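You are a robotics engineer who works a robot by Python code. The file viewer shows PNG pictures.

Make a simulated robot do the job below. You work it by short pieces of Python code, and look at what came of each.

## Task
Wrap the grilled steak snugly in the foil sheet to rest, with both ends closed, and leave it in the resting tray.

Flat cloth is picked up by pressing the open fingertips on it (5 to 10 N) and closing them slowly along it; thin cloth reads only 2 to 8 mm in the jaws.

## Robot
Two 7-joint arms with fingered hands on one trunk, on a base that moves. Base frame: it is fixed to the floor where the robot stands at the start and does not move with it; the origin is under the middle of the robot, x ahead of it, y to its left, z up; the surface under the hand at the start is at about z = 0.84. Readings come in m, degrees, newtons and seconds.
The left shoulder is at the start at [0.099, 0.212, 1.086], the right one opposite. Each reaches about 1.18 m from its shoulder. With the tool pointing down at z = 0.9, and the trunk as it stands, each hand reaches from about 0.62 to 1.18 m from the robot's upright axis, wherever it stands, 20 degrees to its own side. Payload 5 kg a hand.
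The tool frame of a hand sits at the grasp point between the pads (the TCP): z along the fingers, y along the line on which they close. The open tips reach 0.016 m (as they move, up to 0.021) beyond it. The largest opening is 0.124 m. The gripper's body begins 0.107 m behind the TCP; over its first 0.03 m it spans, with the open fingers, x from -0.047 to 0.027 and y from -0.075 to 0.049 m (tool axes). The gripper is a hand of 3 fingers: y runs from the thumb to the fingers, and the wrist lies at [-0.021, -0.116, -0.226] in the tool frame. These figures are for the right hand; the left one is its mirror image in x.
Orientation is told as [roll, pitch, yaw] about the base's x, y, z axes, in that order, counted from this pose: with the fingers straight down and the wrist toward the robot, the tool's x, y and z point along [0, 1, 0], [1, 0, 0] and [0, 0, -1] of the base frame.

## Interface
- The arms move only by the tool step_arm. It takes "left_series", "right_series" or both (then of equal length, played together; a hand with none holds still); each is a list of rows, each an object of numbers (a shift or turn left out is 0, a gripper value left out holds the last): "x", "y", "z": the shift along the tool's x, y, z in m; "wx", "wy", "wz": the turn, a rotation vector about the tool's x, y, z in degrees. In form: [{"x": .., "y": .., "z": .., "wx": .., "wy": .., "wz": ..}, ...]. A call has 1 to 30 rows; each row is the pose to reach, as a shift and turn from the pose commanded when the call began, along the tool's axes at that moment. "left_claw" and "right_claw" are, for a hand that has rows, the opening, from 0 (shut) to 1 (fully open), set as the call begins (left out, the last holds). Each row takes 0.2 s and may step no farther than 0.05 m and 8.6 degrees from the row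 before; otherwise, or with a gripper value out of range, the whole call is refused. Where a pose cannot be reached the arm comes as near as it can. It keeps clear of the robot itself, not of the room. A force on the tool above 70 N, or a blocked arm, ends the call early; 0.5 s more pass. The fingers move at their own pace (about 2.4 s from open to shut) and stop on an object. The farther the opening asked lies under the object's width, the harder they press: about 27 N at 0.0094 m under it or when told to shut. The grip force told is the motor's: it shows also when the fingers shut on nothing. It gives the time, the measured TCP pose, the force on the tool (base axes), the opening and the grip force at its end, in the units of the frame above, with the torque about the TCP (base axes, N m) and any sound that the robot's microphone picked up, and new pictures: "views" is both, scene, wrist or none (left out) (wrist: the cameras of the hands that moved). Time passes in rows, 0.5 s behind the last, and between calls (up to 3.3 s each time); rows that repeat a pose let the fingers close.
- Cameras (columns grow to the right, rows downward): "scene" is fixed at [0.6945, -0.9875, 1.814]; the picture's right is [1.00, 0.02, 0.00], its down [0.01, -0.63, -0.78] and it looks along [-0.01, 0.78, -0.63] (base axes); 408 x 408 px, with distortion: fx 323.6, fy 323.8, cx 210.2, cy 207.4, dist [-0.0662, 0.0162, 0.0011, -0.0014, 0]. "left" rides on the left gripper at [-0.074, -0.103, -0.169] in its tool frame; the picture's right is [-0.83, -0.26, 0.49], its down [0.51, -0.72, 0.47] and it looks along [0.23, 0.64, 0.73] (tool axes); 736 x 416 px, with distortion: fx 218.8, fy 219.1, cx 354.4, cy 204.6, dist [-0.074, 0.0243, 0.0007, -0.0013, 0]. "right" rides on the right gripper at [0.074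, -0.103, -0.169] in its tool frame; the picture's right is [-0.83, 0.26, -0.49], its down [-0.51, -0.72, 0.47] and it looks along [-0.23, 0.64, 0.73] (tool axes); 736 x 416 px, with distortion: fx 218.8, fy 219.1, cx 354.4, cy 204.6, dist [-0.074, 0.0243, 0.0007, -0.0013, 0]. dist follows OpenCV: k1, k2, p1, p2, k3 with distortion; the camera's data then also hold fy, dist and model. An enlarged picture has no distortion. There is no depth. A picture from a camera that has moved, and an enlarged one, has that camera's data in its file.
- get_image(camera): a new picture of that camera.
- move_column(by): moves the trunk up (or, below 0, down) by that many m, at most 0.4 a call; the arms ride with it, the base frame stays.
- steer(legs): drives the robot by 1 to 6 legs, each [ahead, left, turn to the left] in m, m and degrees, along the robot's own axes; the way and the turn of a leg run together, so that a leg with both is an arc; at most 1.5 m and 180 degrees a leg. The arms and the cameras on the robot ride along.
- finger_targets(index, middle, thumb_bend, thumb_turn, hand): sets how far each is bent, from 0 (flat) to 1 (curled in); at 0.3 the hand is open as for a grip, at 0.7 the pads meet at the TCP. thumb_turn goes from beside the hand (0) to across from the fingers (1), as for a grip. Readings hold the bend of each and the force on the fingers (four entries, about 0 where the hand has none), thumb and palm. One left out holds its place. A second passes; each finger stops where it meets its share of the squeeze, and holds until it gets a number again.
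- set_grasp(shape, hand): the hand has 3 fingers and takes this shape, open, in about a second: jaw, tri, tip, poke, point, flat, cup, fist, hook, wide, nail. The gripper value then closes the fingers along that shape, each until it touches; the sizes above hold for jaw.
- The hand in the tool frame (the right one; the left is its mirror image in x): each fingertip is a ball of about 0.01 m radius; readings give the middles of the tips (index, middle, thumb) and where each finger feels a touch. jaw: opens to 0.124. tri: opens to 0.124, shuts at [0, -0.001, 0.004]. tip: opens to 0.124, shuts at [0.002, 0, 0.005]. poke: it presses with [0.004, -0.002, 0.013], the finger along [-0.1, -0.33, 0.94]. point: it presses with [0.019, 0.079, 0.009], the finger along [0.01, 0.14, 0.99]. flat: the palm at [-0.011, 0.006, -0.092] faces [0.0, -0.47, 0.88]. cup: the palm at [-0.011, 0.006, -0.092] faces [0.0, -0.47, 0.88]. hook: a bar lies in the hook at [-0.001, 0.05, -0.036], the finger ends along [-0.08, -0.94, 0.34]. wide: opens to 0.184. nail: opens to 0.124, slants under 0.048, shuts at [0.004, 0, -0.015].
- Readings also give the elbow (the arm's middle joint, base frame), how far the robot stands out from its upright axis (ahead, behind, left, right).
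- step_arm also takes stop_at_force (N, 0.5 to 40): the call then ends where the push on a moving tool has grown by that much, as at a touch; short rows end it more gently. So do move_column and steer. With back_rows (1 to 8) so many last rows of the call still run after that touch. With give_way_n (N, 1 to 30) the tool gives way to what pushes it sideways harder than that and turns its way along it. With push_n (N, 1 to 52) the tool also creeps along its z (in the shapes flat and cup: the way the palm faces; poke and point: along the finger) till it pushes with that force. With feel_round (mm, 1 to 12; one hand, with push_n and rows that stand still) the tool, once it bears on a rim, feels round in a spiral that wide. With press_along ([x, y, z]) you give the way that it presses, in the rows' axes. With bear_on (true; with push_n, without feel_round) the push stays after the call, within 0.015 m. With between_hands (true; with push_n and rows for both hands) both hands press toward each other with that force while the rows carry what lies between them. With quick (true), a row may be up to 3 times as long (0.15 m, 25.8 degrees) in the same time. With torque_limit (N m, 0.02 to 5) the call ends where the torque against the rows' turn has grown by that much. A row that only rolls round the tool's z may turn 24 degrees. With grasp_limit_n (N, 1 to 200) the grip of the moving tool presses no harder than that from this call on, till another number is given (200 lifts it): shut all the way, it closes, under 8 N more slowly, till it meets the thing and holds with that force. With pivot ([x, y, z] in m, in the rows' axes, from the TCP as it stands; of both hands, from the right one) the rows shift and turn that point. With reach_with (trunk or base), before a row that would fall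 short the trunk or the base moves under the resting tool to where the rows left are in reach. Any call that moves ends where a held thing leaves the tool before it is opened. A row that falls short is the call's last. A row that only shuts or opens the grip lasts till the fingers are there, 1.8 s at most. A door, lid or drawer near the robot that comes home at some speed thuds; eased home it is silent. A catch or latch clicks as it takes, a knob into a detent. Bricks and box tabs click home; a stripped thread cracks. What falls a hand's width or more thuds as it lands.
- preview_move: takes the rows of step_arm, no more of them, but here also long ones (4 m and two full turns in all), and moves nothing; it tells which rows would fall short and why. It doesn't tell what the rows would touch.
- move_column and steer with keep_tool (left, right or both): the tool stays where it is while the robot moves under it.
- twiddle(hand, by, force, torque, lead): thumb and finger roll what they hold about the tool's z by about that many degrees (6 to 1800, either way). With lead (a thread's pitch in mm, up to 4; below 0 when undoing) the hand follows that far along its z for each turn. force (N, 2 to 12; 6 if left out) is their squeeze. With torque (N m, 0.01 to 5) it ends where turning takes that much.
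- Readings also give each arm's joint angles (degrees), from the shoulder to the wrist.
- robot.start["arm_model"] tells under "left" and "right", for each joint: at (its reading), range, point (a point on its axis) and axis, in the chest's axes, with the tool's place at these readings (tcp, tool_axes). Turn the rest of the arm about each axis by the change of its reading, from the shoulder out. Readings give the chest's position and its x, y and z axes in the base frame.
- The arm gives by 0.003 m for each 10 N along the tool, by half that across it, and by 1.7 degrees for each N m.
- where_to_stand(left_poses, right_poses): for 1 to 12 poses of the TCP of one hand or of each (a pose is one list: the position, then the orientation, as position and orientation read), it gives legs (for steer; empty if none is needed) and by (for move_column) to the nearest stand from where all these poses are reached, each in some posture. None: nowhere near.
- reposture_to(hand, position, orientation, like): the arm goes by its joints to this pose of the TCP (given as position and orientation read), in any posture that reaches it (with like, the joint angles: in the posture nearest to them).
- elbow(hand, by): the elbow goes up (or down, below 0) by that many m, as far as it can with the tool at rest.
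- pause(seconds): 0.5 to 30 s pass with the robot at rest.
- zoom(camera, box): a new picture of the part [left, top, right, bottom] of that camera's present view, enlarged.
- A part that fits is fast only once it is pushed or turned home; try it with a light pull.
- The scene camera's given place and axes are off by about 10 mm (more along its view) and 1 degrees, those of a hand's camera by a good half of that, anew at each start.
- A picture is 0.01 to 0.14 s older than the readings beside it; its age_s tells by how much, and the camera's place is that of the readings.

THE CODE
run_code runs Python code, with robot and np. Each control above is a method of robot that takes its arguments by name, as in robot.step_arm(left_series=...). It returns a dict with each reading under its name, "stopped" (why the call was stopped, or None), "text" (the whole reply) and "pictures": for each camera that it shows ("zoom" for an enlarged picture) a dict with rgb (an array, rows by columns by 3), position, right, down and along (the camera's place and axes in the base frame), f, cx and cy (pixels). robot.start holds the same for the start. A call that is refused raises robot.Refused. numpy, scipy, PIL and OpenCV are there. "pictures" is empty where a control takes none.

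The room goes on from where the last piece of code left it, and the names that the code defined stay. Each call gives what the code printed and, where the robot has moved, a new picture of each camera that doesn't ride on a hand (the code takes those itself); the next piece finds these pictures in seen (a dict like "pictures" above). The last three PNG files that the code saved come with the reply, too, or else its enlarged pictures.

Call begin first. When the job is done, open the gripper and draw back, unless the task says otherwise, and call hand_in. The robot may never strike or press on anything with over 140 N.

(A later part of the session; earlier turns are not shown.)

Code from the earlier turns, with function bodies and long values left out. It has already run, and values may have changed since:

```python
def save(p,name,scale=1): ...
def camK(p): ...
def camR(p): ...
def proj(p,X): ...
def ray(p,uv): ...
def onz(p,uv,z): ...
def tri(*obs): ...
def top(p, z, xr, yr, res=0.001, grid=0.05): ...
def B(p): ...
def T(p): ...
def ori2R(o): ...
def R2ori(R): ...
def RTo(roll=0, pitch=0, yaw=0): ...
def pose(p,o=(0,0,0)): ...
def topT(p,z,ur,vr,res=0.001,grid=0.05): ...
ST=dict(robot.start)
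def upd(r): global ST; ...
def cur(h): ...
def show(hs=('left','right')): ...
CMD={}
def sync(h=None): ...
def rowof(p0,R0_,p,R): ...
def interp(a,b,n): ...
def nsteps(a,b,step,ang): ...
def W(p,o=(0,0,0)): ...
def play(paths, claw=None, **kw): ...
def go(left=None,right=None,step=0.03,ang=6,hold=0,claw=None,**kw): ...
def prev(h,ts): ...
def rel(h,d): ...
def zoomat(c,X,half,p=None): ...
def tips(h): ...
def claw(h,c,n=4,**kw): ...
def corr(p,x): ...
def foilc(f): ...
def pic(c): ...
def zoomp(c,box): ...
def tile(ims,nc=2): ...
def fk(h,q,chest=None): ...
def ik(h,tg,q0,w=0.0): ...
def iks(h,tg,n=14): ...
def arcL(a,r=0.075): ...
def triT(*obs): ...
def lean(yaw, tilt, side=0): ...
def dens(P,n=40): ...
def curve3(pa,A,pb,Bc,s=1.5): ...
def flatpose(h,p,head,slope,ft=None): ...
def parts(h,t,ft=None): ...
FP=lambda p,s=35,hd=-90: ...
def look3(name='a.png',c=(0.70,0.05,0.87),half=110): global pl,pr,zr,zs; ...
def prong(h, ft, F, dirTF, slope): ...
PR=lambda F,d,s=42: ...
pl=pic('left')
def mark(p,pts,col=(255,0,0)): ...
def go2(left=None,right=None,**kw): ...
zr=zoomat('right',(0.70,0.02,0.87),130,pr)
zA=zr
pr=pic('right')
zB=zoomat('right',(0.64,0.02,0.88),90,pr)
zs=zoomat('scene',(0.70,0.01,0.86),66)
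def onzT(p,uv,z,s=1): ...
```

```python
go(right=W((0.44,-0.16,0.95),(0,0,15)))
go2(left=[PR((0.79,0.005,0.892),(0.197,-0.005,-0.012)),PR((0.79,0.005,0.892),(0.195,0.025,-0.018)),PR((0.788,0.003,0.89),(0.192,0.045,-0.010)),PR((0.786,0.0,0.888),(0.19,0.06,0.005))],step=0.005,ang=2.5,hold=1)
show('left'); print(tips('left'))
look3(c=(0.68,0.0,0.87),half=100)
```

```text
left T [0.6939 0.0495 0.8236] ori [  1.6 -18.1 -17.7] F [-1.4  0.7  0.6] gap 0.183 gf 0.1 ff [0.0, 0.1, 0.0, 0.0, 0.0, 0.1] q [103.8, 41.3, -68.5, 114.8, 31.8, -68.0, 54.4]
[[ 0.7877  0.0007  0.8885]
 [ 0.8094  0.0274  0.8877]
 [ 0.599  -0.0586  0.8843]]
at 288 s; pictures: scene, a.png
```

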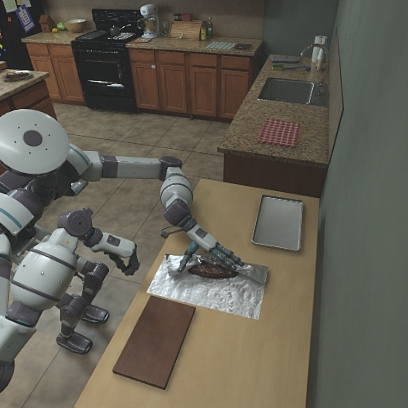

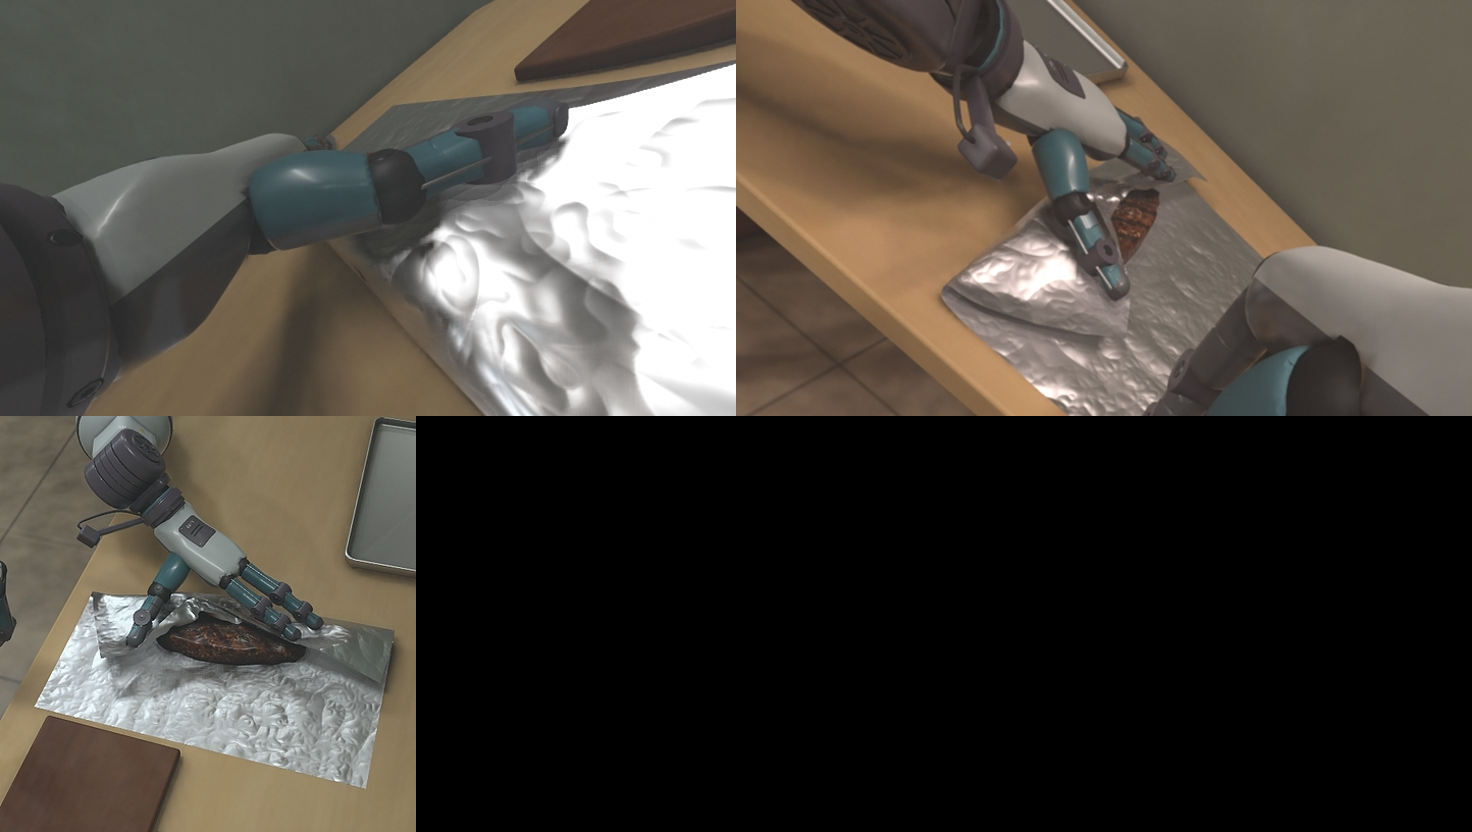

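```python
go2(left=[rel('left',(0,0.01,0.04)),rel('left',(0,0.06,0.10))],step=0.01)
upd(robot.set_grasp(shape='jaw',hand='left'))
go(left=W((0.72,0.20,1.0),lean(-50,0)),right=W((0.68,-0.18,0.98),(0,0,50)),claw={'left':0.2})
def views(c=(0.70,0.0,0.86),half=120,sh=66):
    global pl,pr,zl,zr,zs
    pl=pic('left'); pr=pic('right'); zl=zoomat('left',c,half,pl); zr=zoomat('right',c,half,pr); zs=zoomat('scene',c,sh)
    save(zl,'a.png',1.5); save(zr,'b.png',1.5); save(zs,'c.png',2)
views()
```

```text
stopped: stopped in row 4 (left hand): the held thing left the tool; the commanded pose is now the measured one
at 296 s; pictures: scene, a.png, b.png, c.png
```

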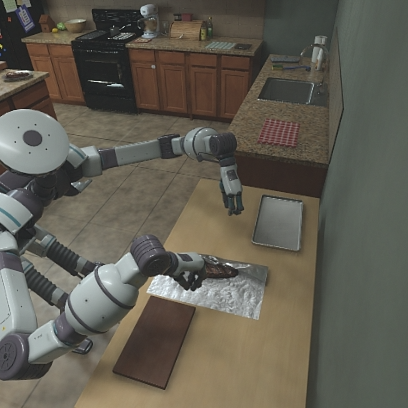

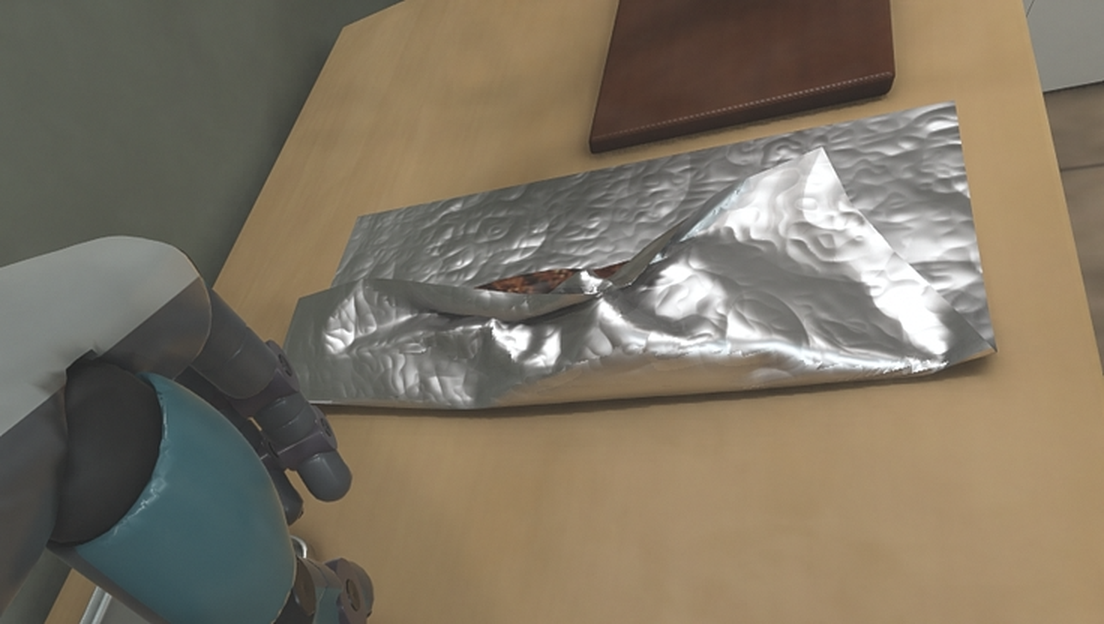

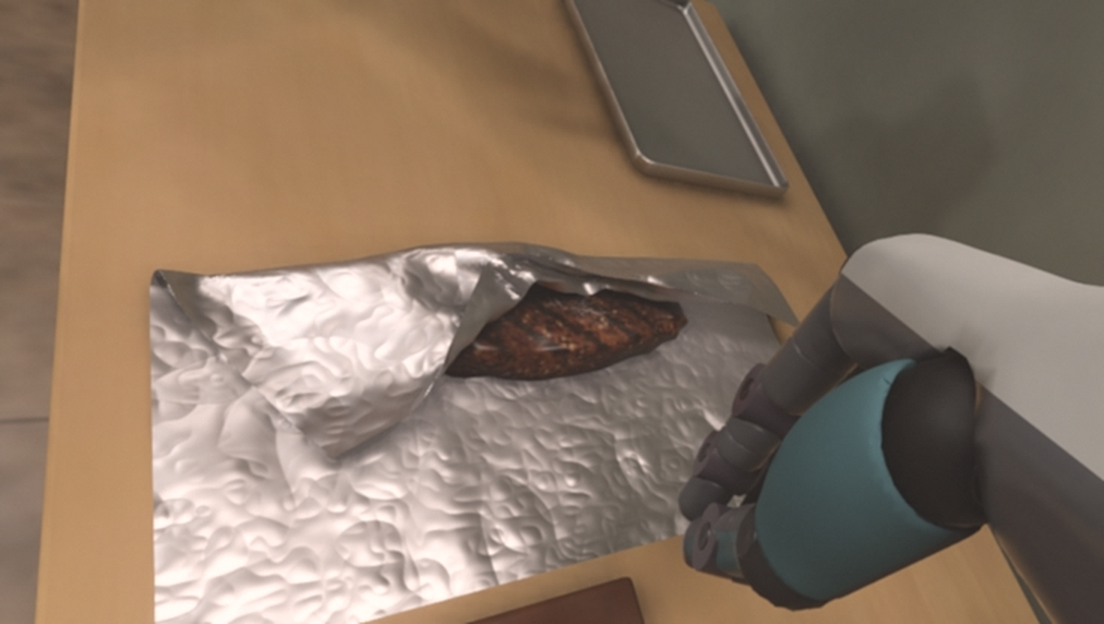

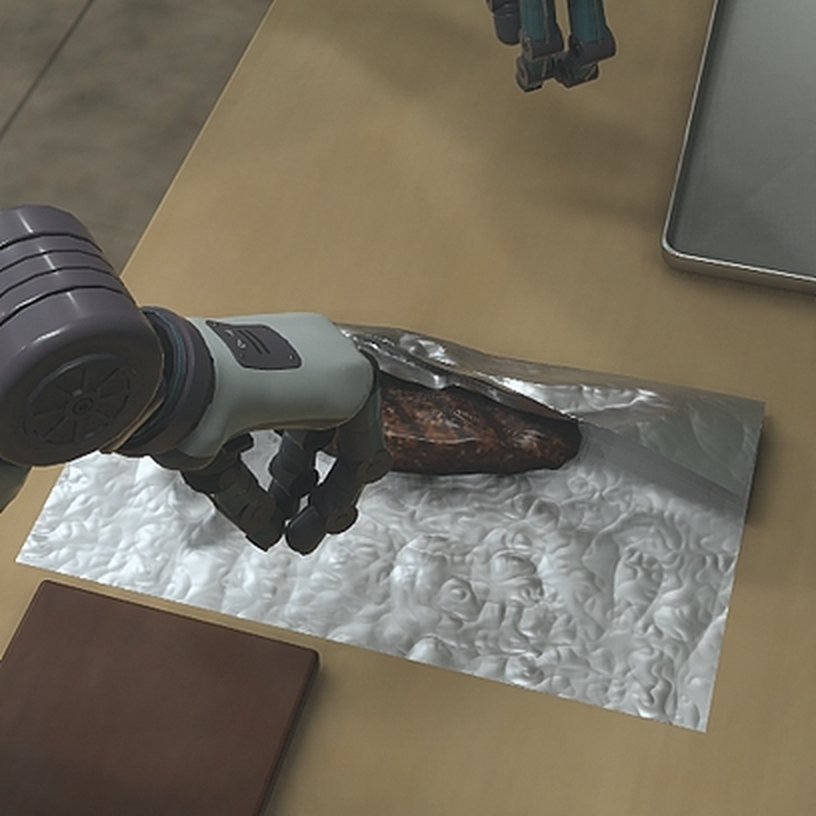

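```python
go(left=W((0.80,0.13,0.98),lean(-25,-15)),right=W((0.50,-0.2,0.97),(0,0,20)))
pl=pic('left'); print(T(pl['position']))
zl2=zoomat('left',(0.70,0.0,0.86),150,pl); save(zl2,'a.png',1.5)
zs=zoomat('scene',(0.70,0.0,0.86),66); save(zs,'b.png',2)
topT(pl,0.87,(0.46,0.95),(-0.2,0.15),0.0006).save('c.png')
```

```text
[0.721  0.0924 1.164 ]
at 298 s; pictures: scene, a.png, b.png, c.png
```

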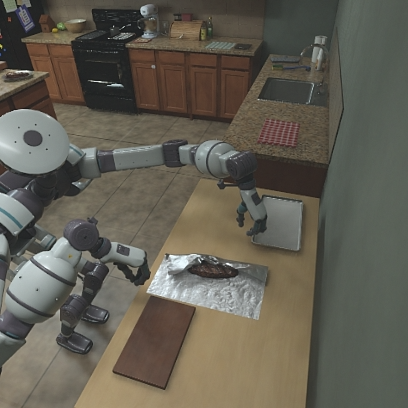

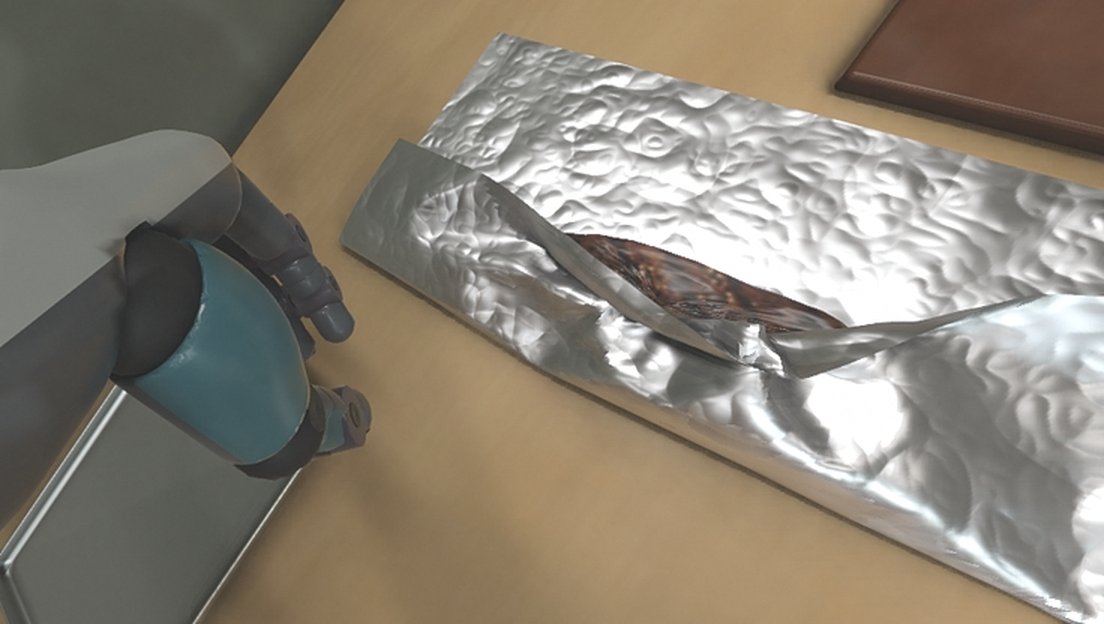

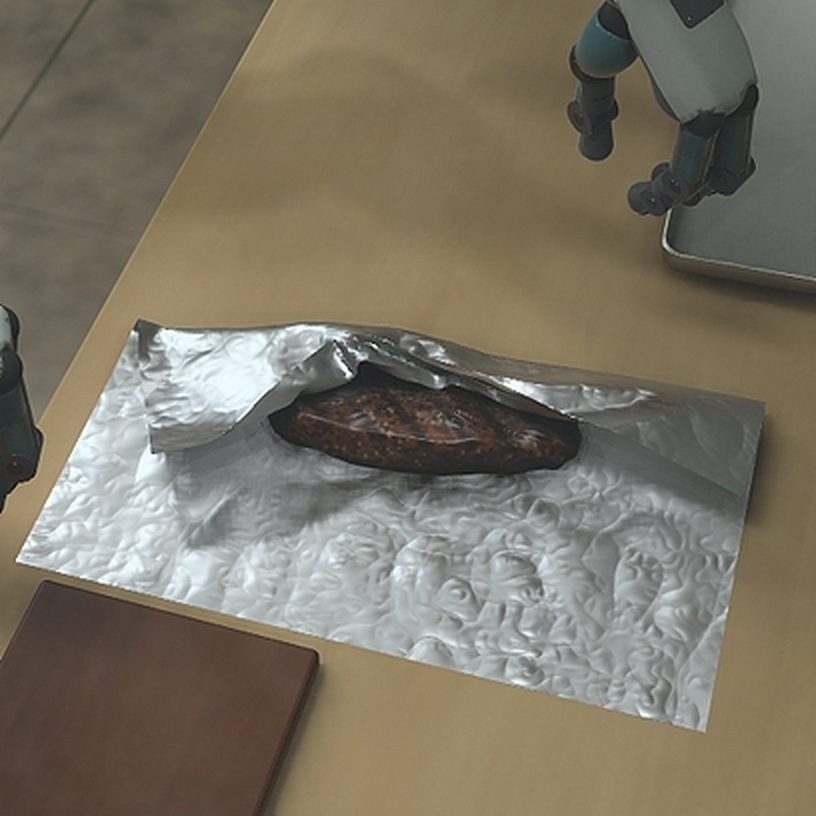

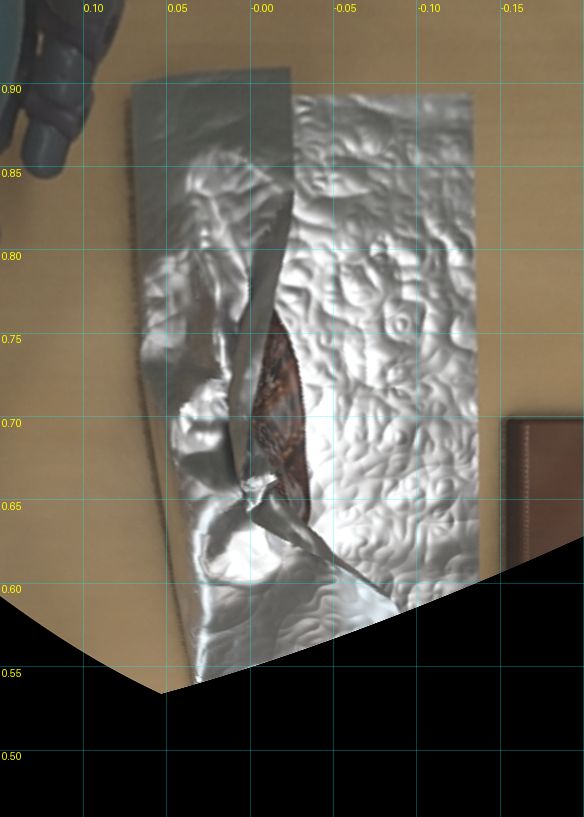

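```python
def tippose(h,p,R,off):  # put tool-frame point off at table point p
    return (B(p)-R@np.array(off),R)
claw('left',0.12,3)
print(ST['left_fingertips'])
OFF=np.array(ST['left_fingertips'])[:2].mean(0)
Rl=lean(-90,-12)
LP=lambda p: tippose('left',p,Rl,OFF)
go(left=[LP((0.745,0.03,0.95)),LP((0.745,0.02,0.915))],right=[W((0.52,-0.13,0.93),(0,0,20))]*2)
go2(left=LP((0.745,0.018,0.87)),step=0.002,stop_at_force=2)
show('left'); print(tips('left'))
look3(c=(0.72,0.0,0.87),half=80)
```

```text
[[-0.009, 0.0172, 0.0055], [0.0159, 0.0173, 0.0054], [0.0004, -0.0178, 0.0035]]
stopped: stopped in row 17 (left hand): the force on the tool changed by as much as was asked; the commanded pose now lies on the row's line, as far along as the tool got
left T [0.7408 0.0344 0.8947] ori [  0.  12. -90.] F [0.4 0.4 0.2] gap 0.0146 gf 0.0 ff [0.0, 0.1, 0.0, 0.1, 0.0, 0.1] q [119.7, 22.5, -65.9, 70.6, 93.5, -89.3, -43.7]
STOPPED stopped in row 17 (left hand): the force on the tool changed by as much as was asked; the commanded pose now lies on the row's line, as far along as the tool got
[[0.7329 0.0183 0.8861]
 [0.7558 0.0185 0.886 ]
 [0.7403 0.0524 0.895 ]]
at 307 s; pictures: scene, a.png
```

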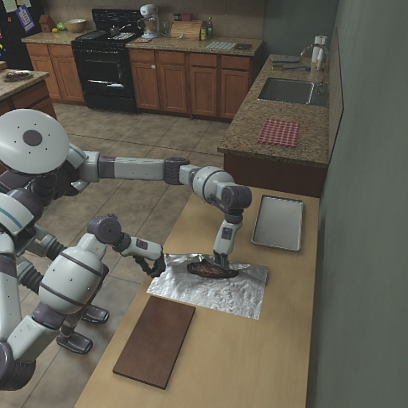

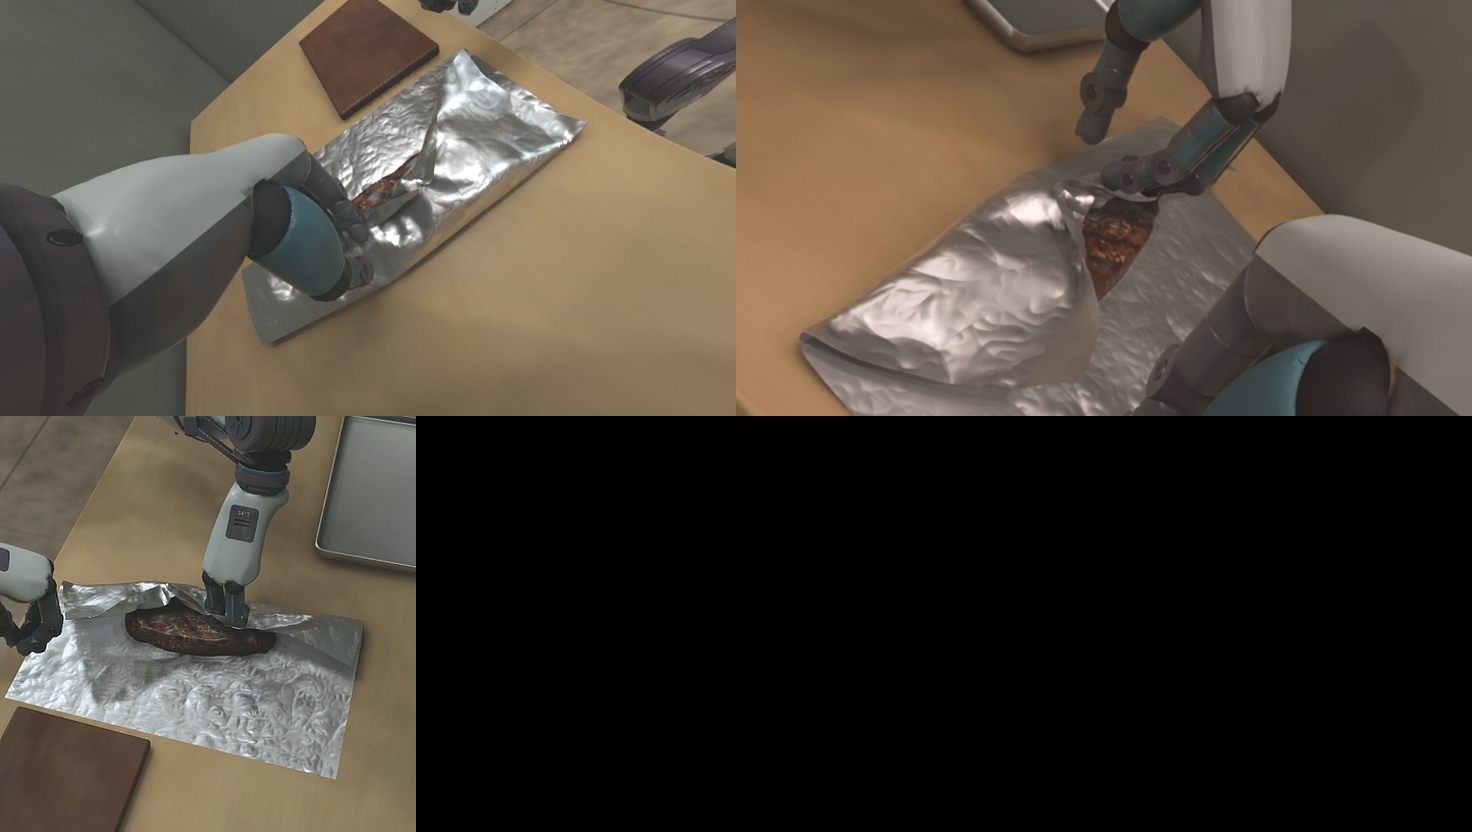

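```python
def pushmove(h,d,N,step=0.003,pre=4,post=2,down=None):
    a=CMD[h]; b=(a[0]+B(d),a[1]); n=nsteps(a,b,step,5)
    pa=[float(x) for x in a[1].T@(B(down) if down is not None else np.array([0,0,-1.]))]
    return play({h:[a]*pre+interp(a,b,n)+[b]*post},push_n=N,press_along=pa)
pushmove('left',(0,0,0),2.0,pre=6); show('left'); print(tips('left'))
pushmove('left',(0,-0.028,0),2.0,pre=0); show('left'); print(tips('left'))
look3(c=(0.72,0.0,0.87),half=80)
```

```text
left T [0.7403 0.0345 0.8944] ori [ -0.   11.8 -90. ] F [0.  0.7 1.9] gap 0.0145 gf 0.0 ff [2.2, 0.0, 0.1, 0.0, 0.1, 0.1] q [119.6, 22.6, -65.8, 70.7, 93.5, -89.3, -43.6]
[[0.7324 0.0184 0.8858]
 [0.7553 0.0187 0.8858]
 [0.7398 0.0526 0.8946]]
left T [0.7401 0.0064 0.8918] ori [  0.   11.9 -90. ] F [ 0.5 -1.1  1.2] gap 0.0145 gf 0.0 ff [2.0, 0.1, 0.1, 0.0, 0.0, 0.1] q [119.6, 20.1, -65.9, 69.8, 92.5, -88.8, -42.4]
[[ 0.7316 -0.0086  0.883 ]
 [ 0.7551 -0.0094  0.8831]
 [ 0.7396  0.0245  0.892 ]]
at 312 s; pictures: scene, a.png
```

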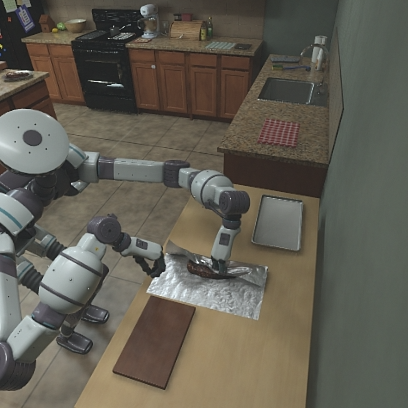

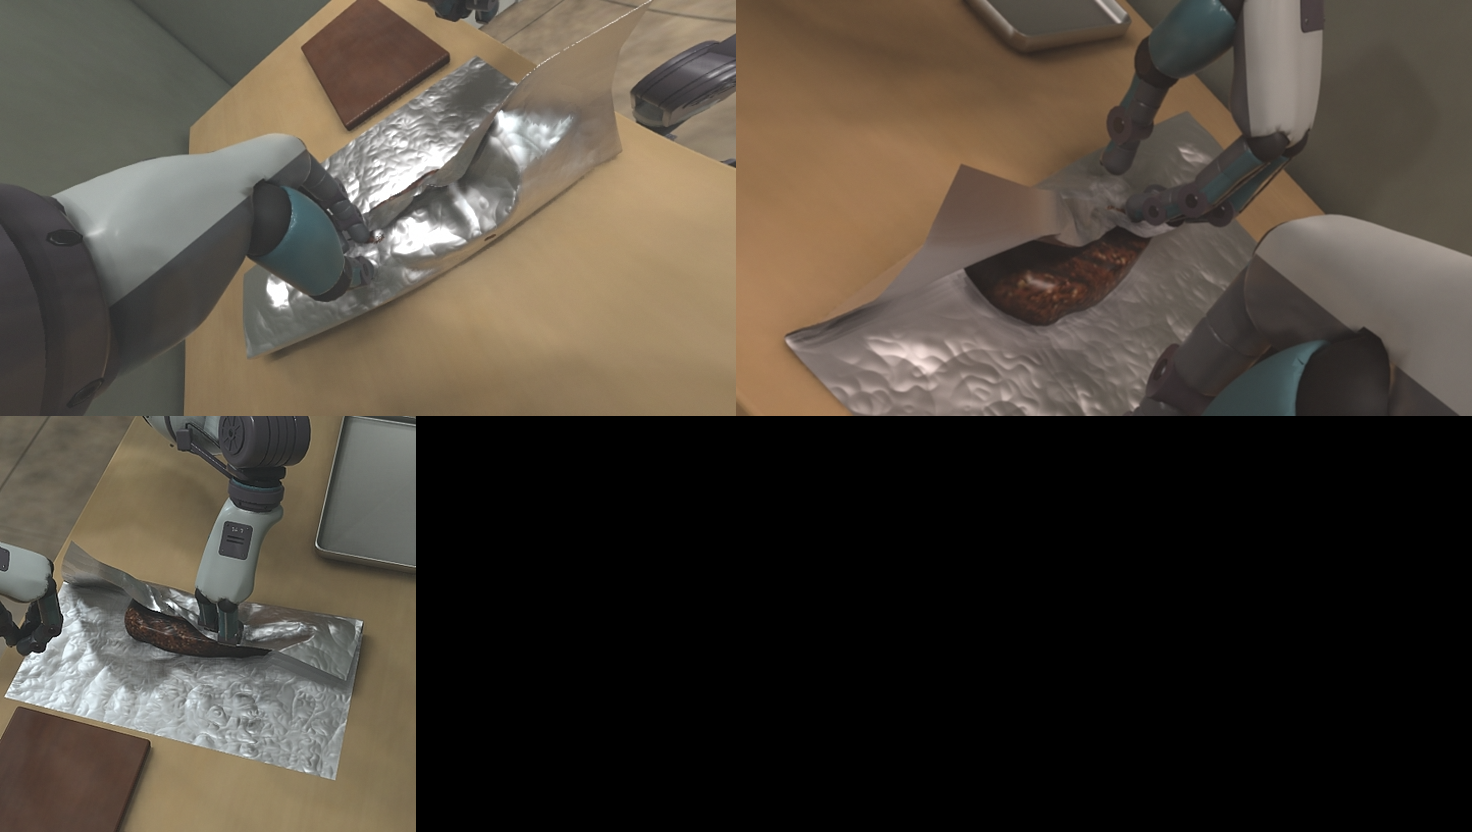

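```python
print(triT((zr,(225,165),1),(zs,(71,125),416/408)))
print(triT((zr,(50,340),1),(pl,(622,152),1)))
go(right=W((0.47,-0.06,0.99),(0,0,10)))
pr=pic('right'); zr2=zoomat('right',(0.62,0.02,0.88),90,pr); save(zr2,'a.png',1.5)
save(pl,'b.png',1.5)
```

```text
(array([ 0.5389, -0.0003,  0.9691]), [0.0022, 0.0022])
(array([0.5018, 0.0314, 0.8459]), [0.0008, 0.0008])
at 317 s; pictures: scene, a.png, b.png
```

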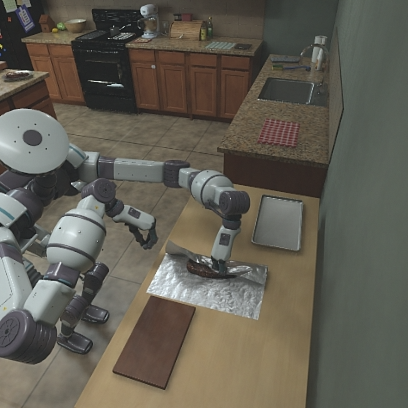

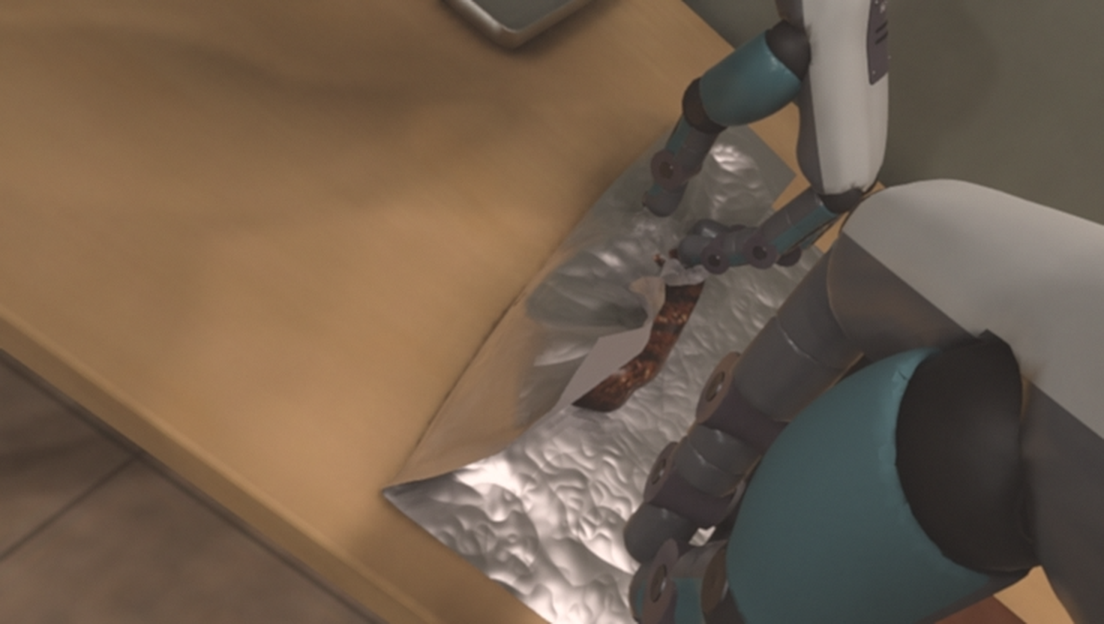

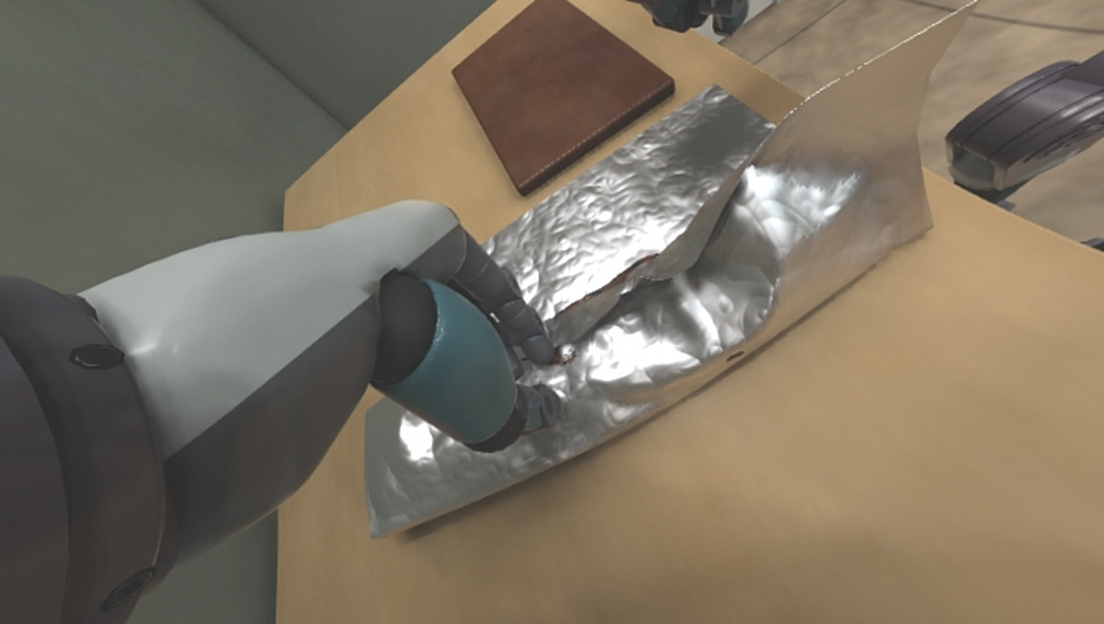

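```python
pushmove('left',(0,0,0),6.0,pre=6); show('left')
go2(left=[rel('left',(0,0,0.03)),rel('left',(0.02,0.04,0.07))],step=0.008)
go(left=W((0.78,0.13,0.99),lean(-25,-15)),right=W((0.46,-0.10,0.97),(0,0,15)))
views(half=135)
```

```text
left T [0.7401 0.0062 0.8921] ori [  0.   11.7 -90. ] F [-0.7  0.1  5.2] gap 0.0146 gf 0.0 ff [5.5, 0.0, 0.1, 0.1, 0.0, 0.1] q [119.4, 20.1, -65.8, 69.8, 92.5, -88.7, -42.5]
at 329 s; pictures: scene, a.png, b.png, c.png
```

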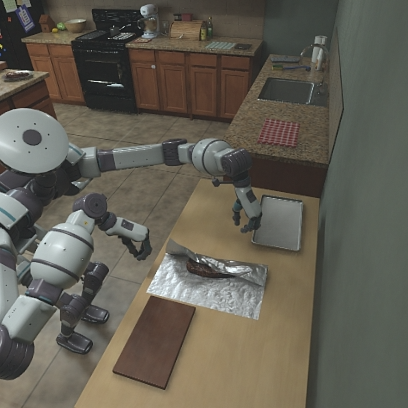

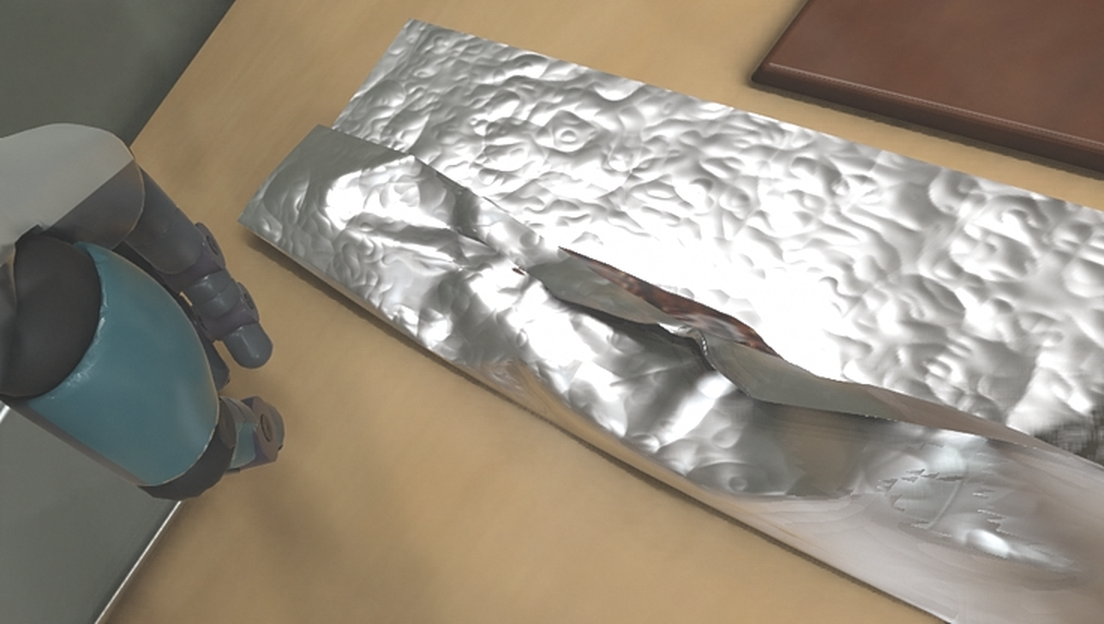

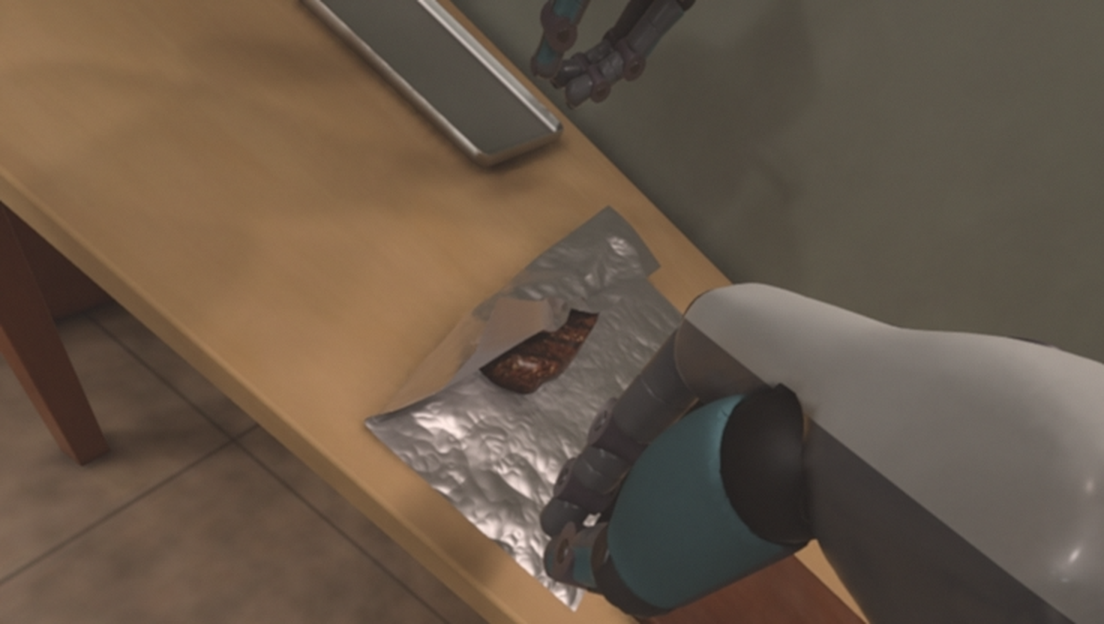

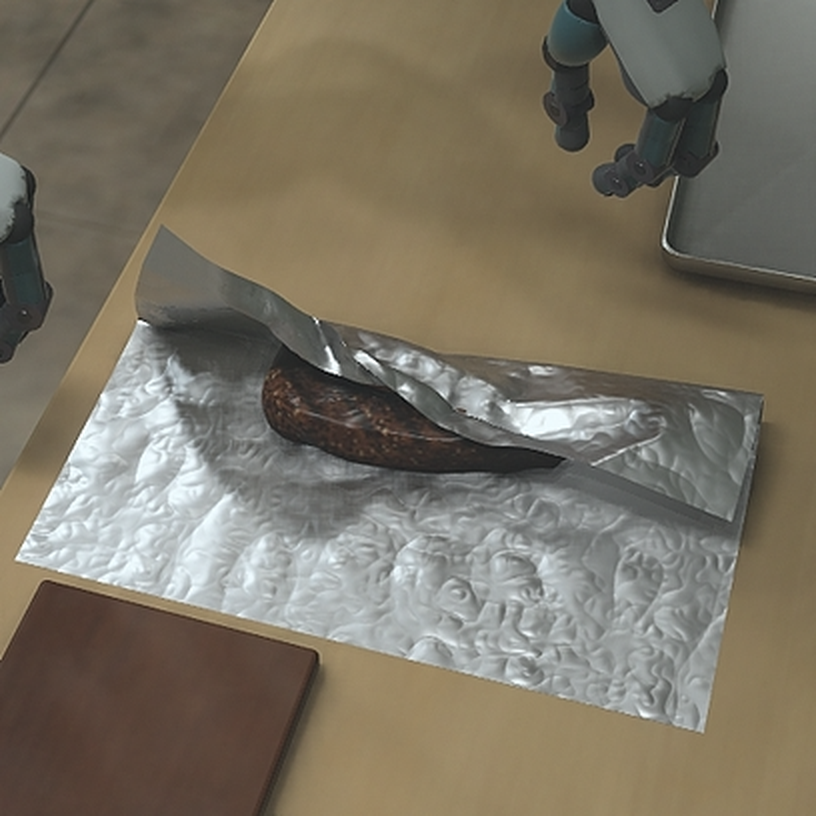

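```python
go(left=W((0.80,0.26,0.98),lean(-55,0)),right=W((0.50,0.0,1.02),(0,0,0)),claw={'right':0.62},grasp_limit_n=12)
go(right=[W((0.60,0.085,1.01)),W((0.60,0.085,0.935))])
print(tips('right'))
go2(right=[W((0.60,0.03,0.93)),W((0.60,0.0,0.92)),W((0.60,-0.012,0.90))],step=0.006,hold=1)
show('right'); print(tips('right'))
views(half=135)
```

```text
[[0.6524 0.0963 0.9261]
 [0.6526 0.0712 0.9261]
 [0.554  0.0886 0.9274]]
right T [ 0.6032 -0.0107  0.8972] ori [-0.6  0.  -0.8] F [-0.1  0.8 -0.9] gap 0.0778 gf 0.2 ff [0.0, 0.1, 0.1, 0.0, 0.0, 0.1] q [130.8, 36.1, -86.3, 117.9, 58.4, -89.6, 82.3]
[[ 0.6514 -0.0027  0.8922]
 [ 0.6517 -0.0278  0.8922]
 [ 0.553  -0.0104  0.8935]]
at 338 s; pictures: scene, a.png, b.png, c.png
```

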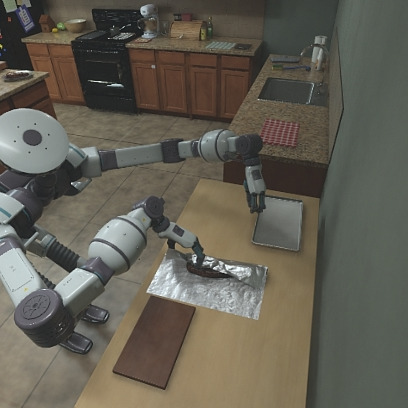

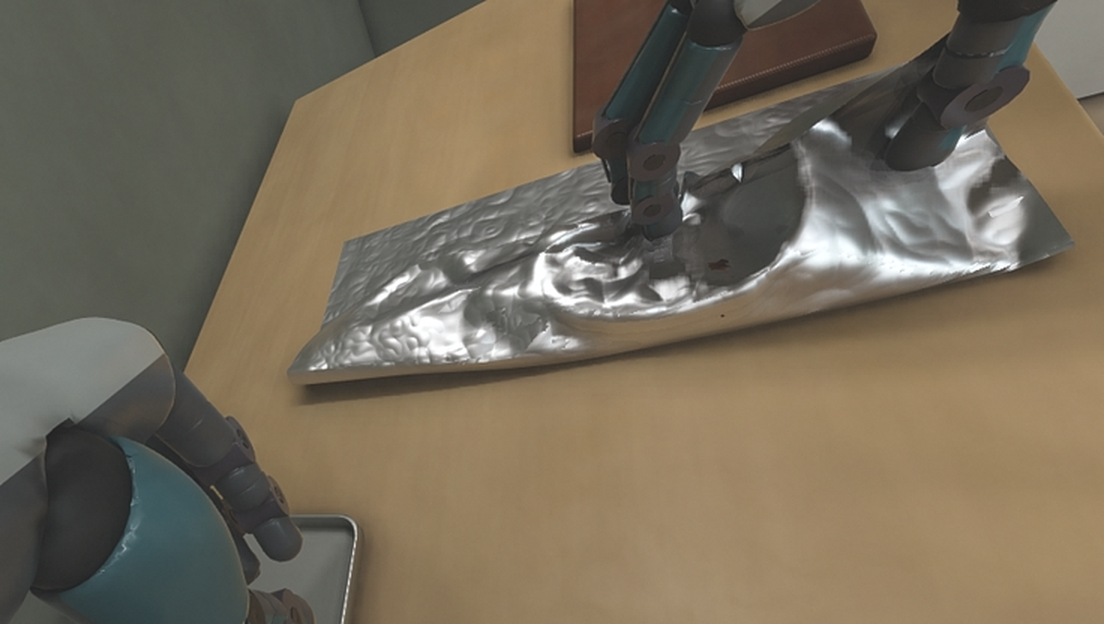

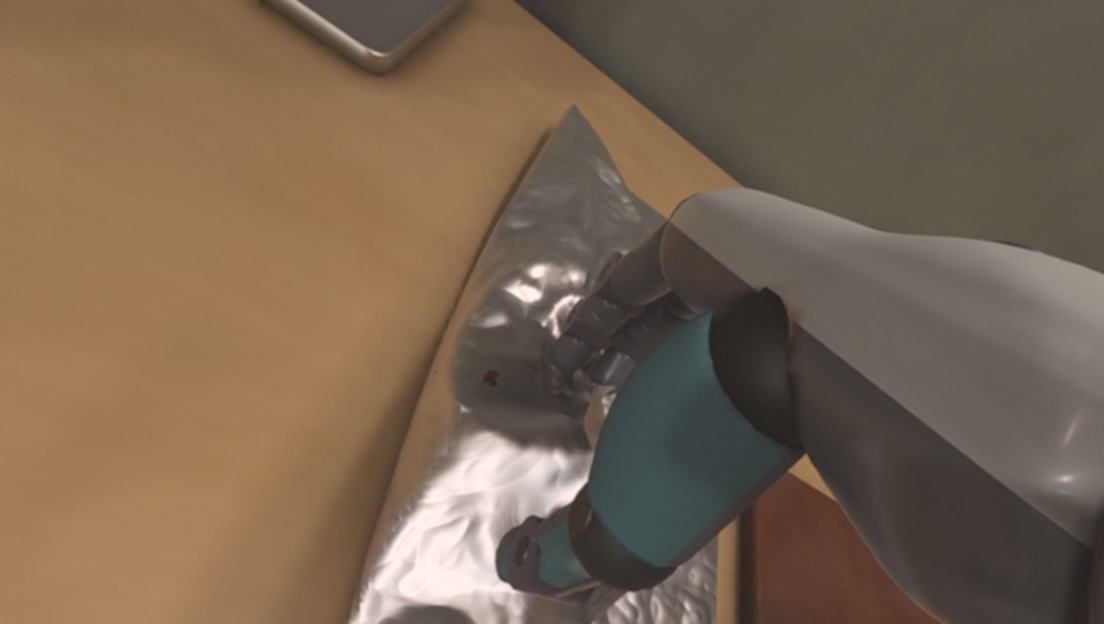

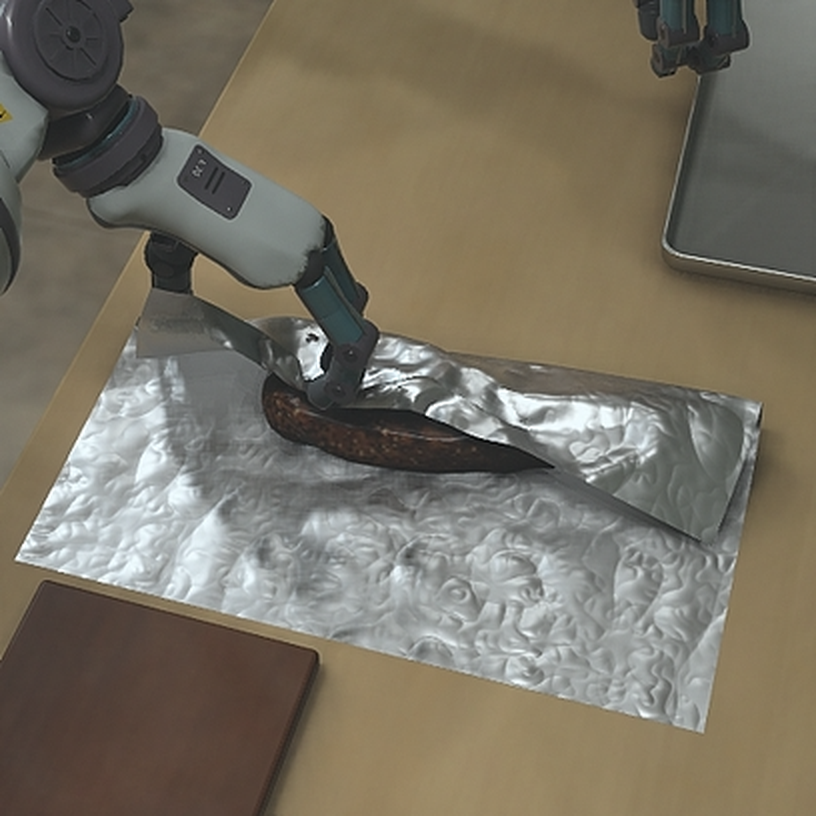

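```python
ftR=np.array(ST['right_fingertips']); OFR=ftR[:2].mean(0)
RP=lambda p,yaw,tilt=0: tippose('right',p,lean(yaw,tilt),OFR)
go2(right=[RP((0.652,-0.012,0.893),5,-10),RP((0.652,-0.012,0.893),30,-8),RP((0.652,-0.012,0.891),40,5),RP((0.652,-0.008,0.888),36,15)],step=0.006,ang=3,hold=1)
pushmove('right',(0,0,0),4.0,pre=6)
show('right'); print(tips('right'))
views(half=135)
```

```text
right T [ 0.6133 -0.0312  0.8788] ori [ -0.6 -15.1  35.4] F [-0.7  1.1  3.5] gap 0.0783 gf 0.0 ff [0.0, 3.5, 0.0, 0.1, 0.0, 0.0] q [119.3, 50.5, -79.9, 122.8, 52.4, -56.1, 46.2]
[[ 0.6472  0.0036  0.8865]
 [ 0.6617 -0.0153  0.8875]
 [ 0.5749 -0.059   0.8622]]
at 347 s; pictures: scene, a.png, b.png, c.png
```

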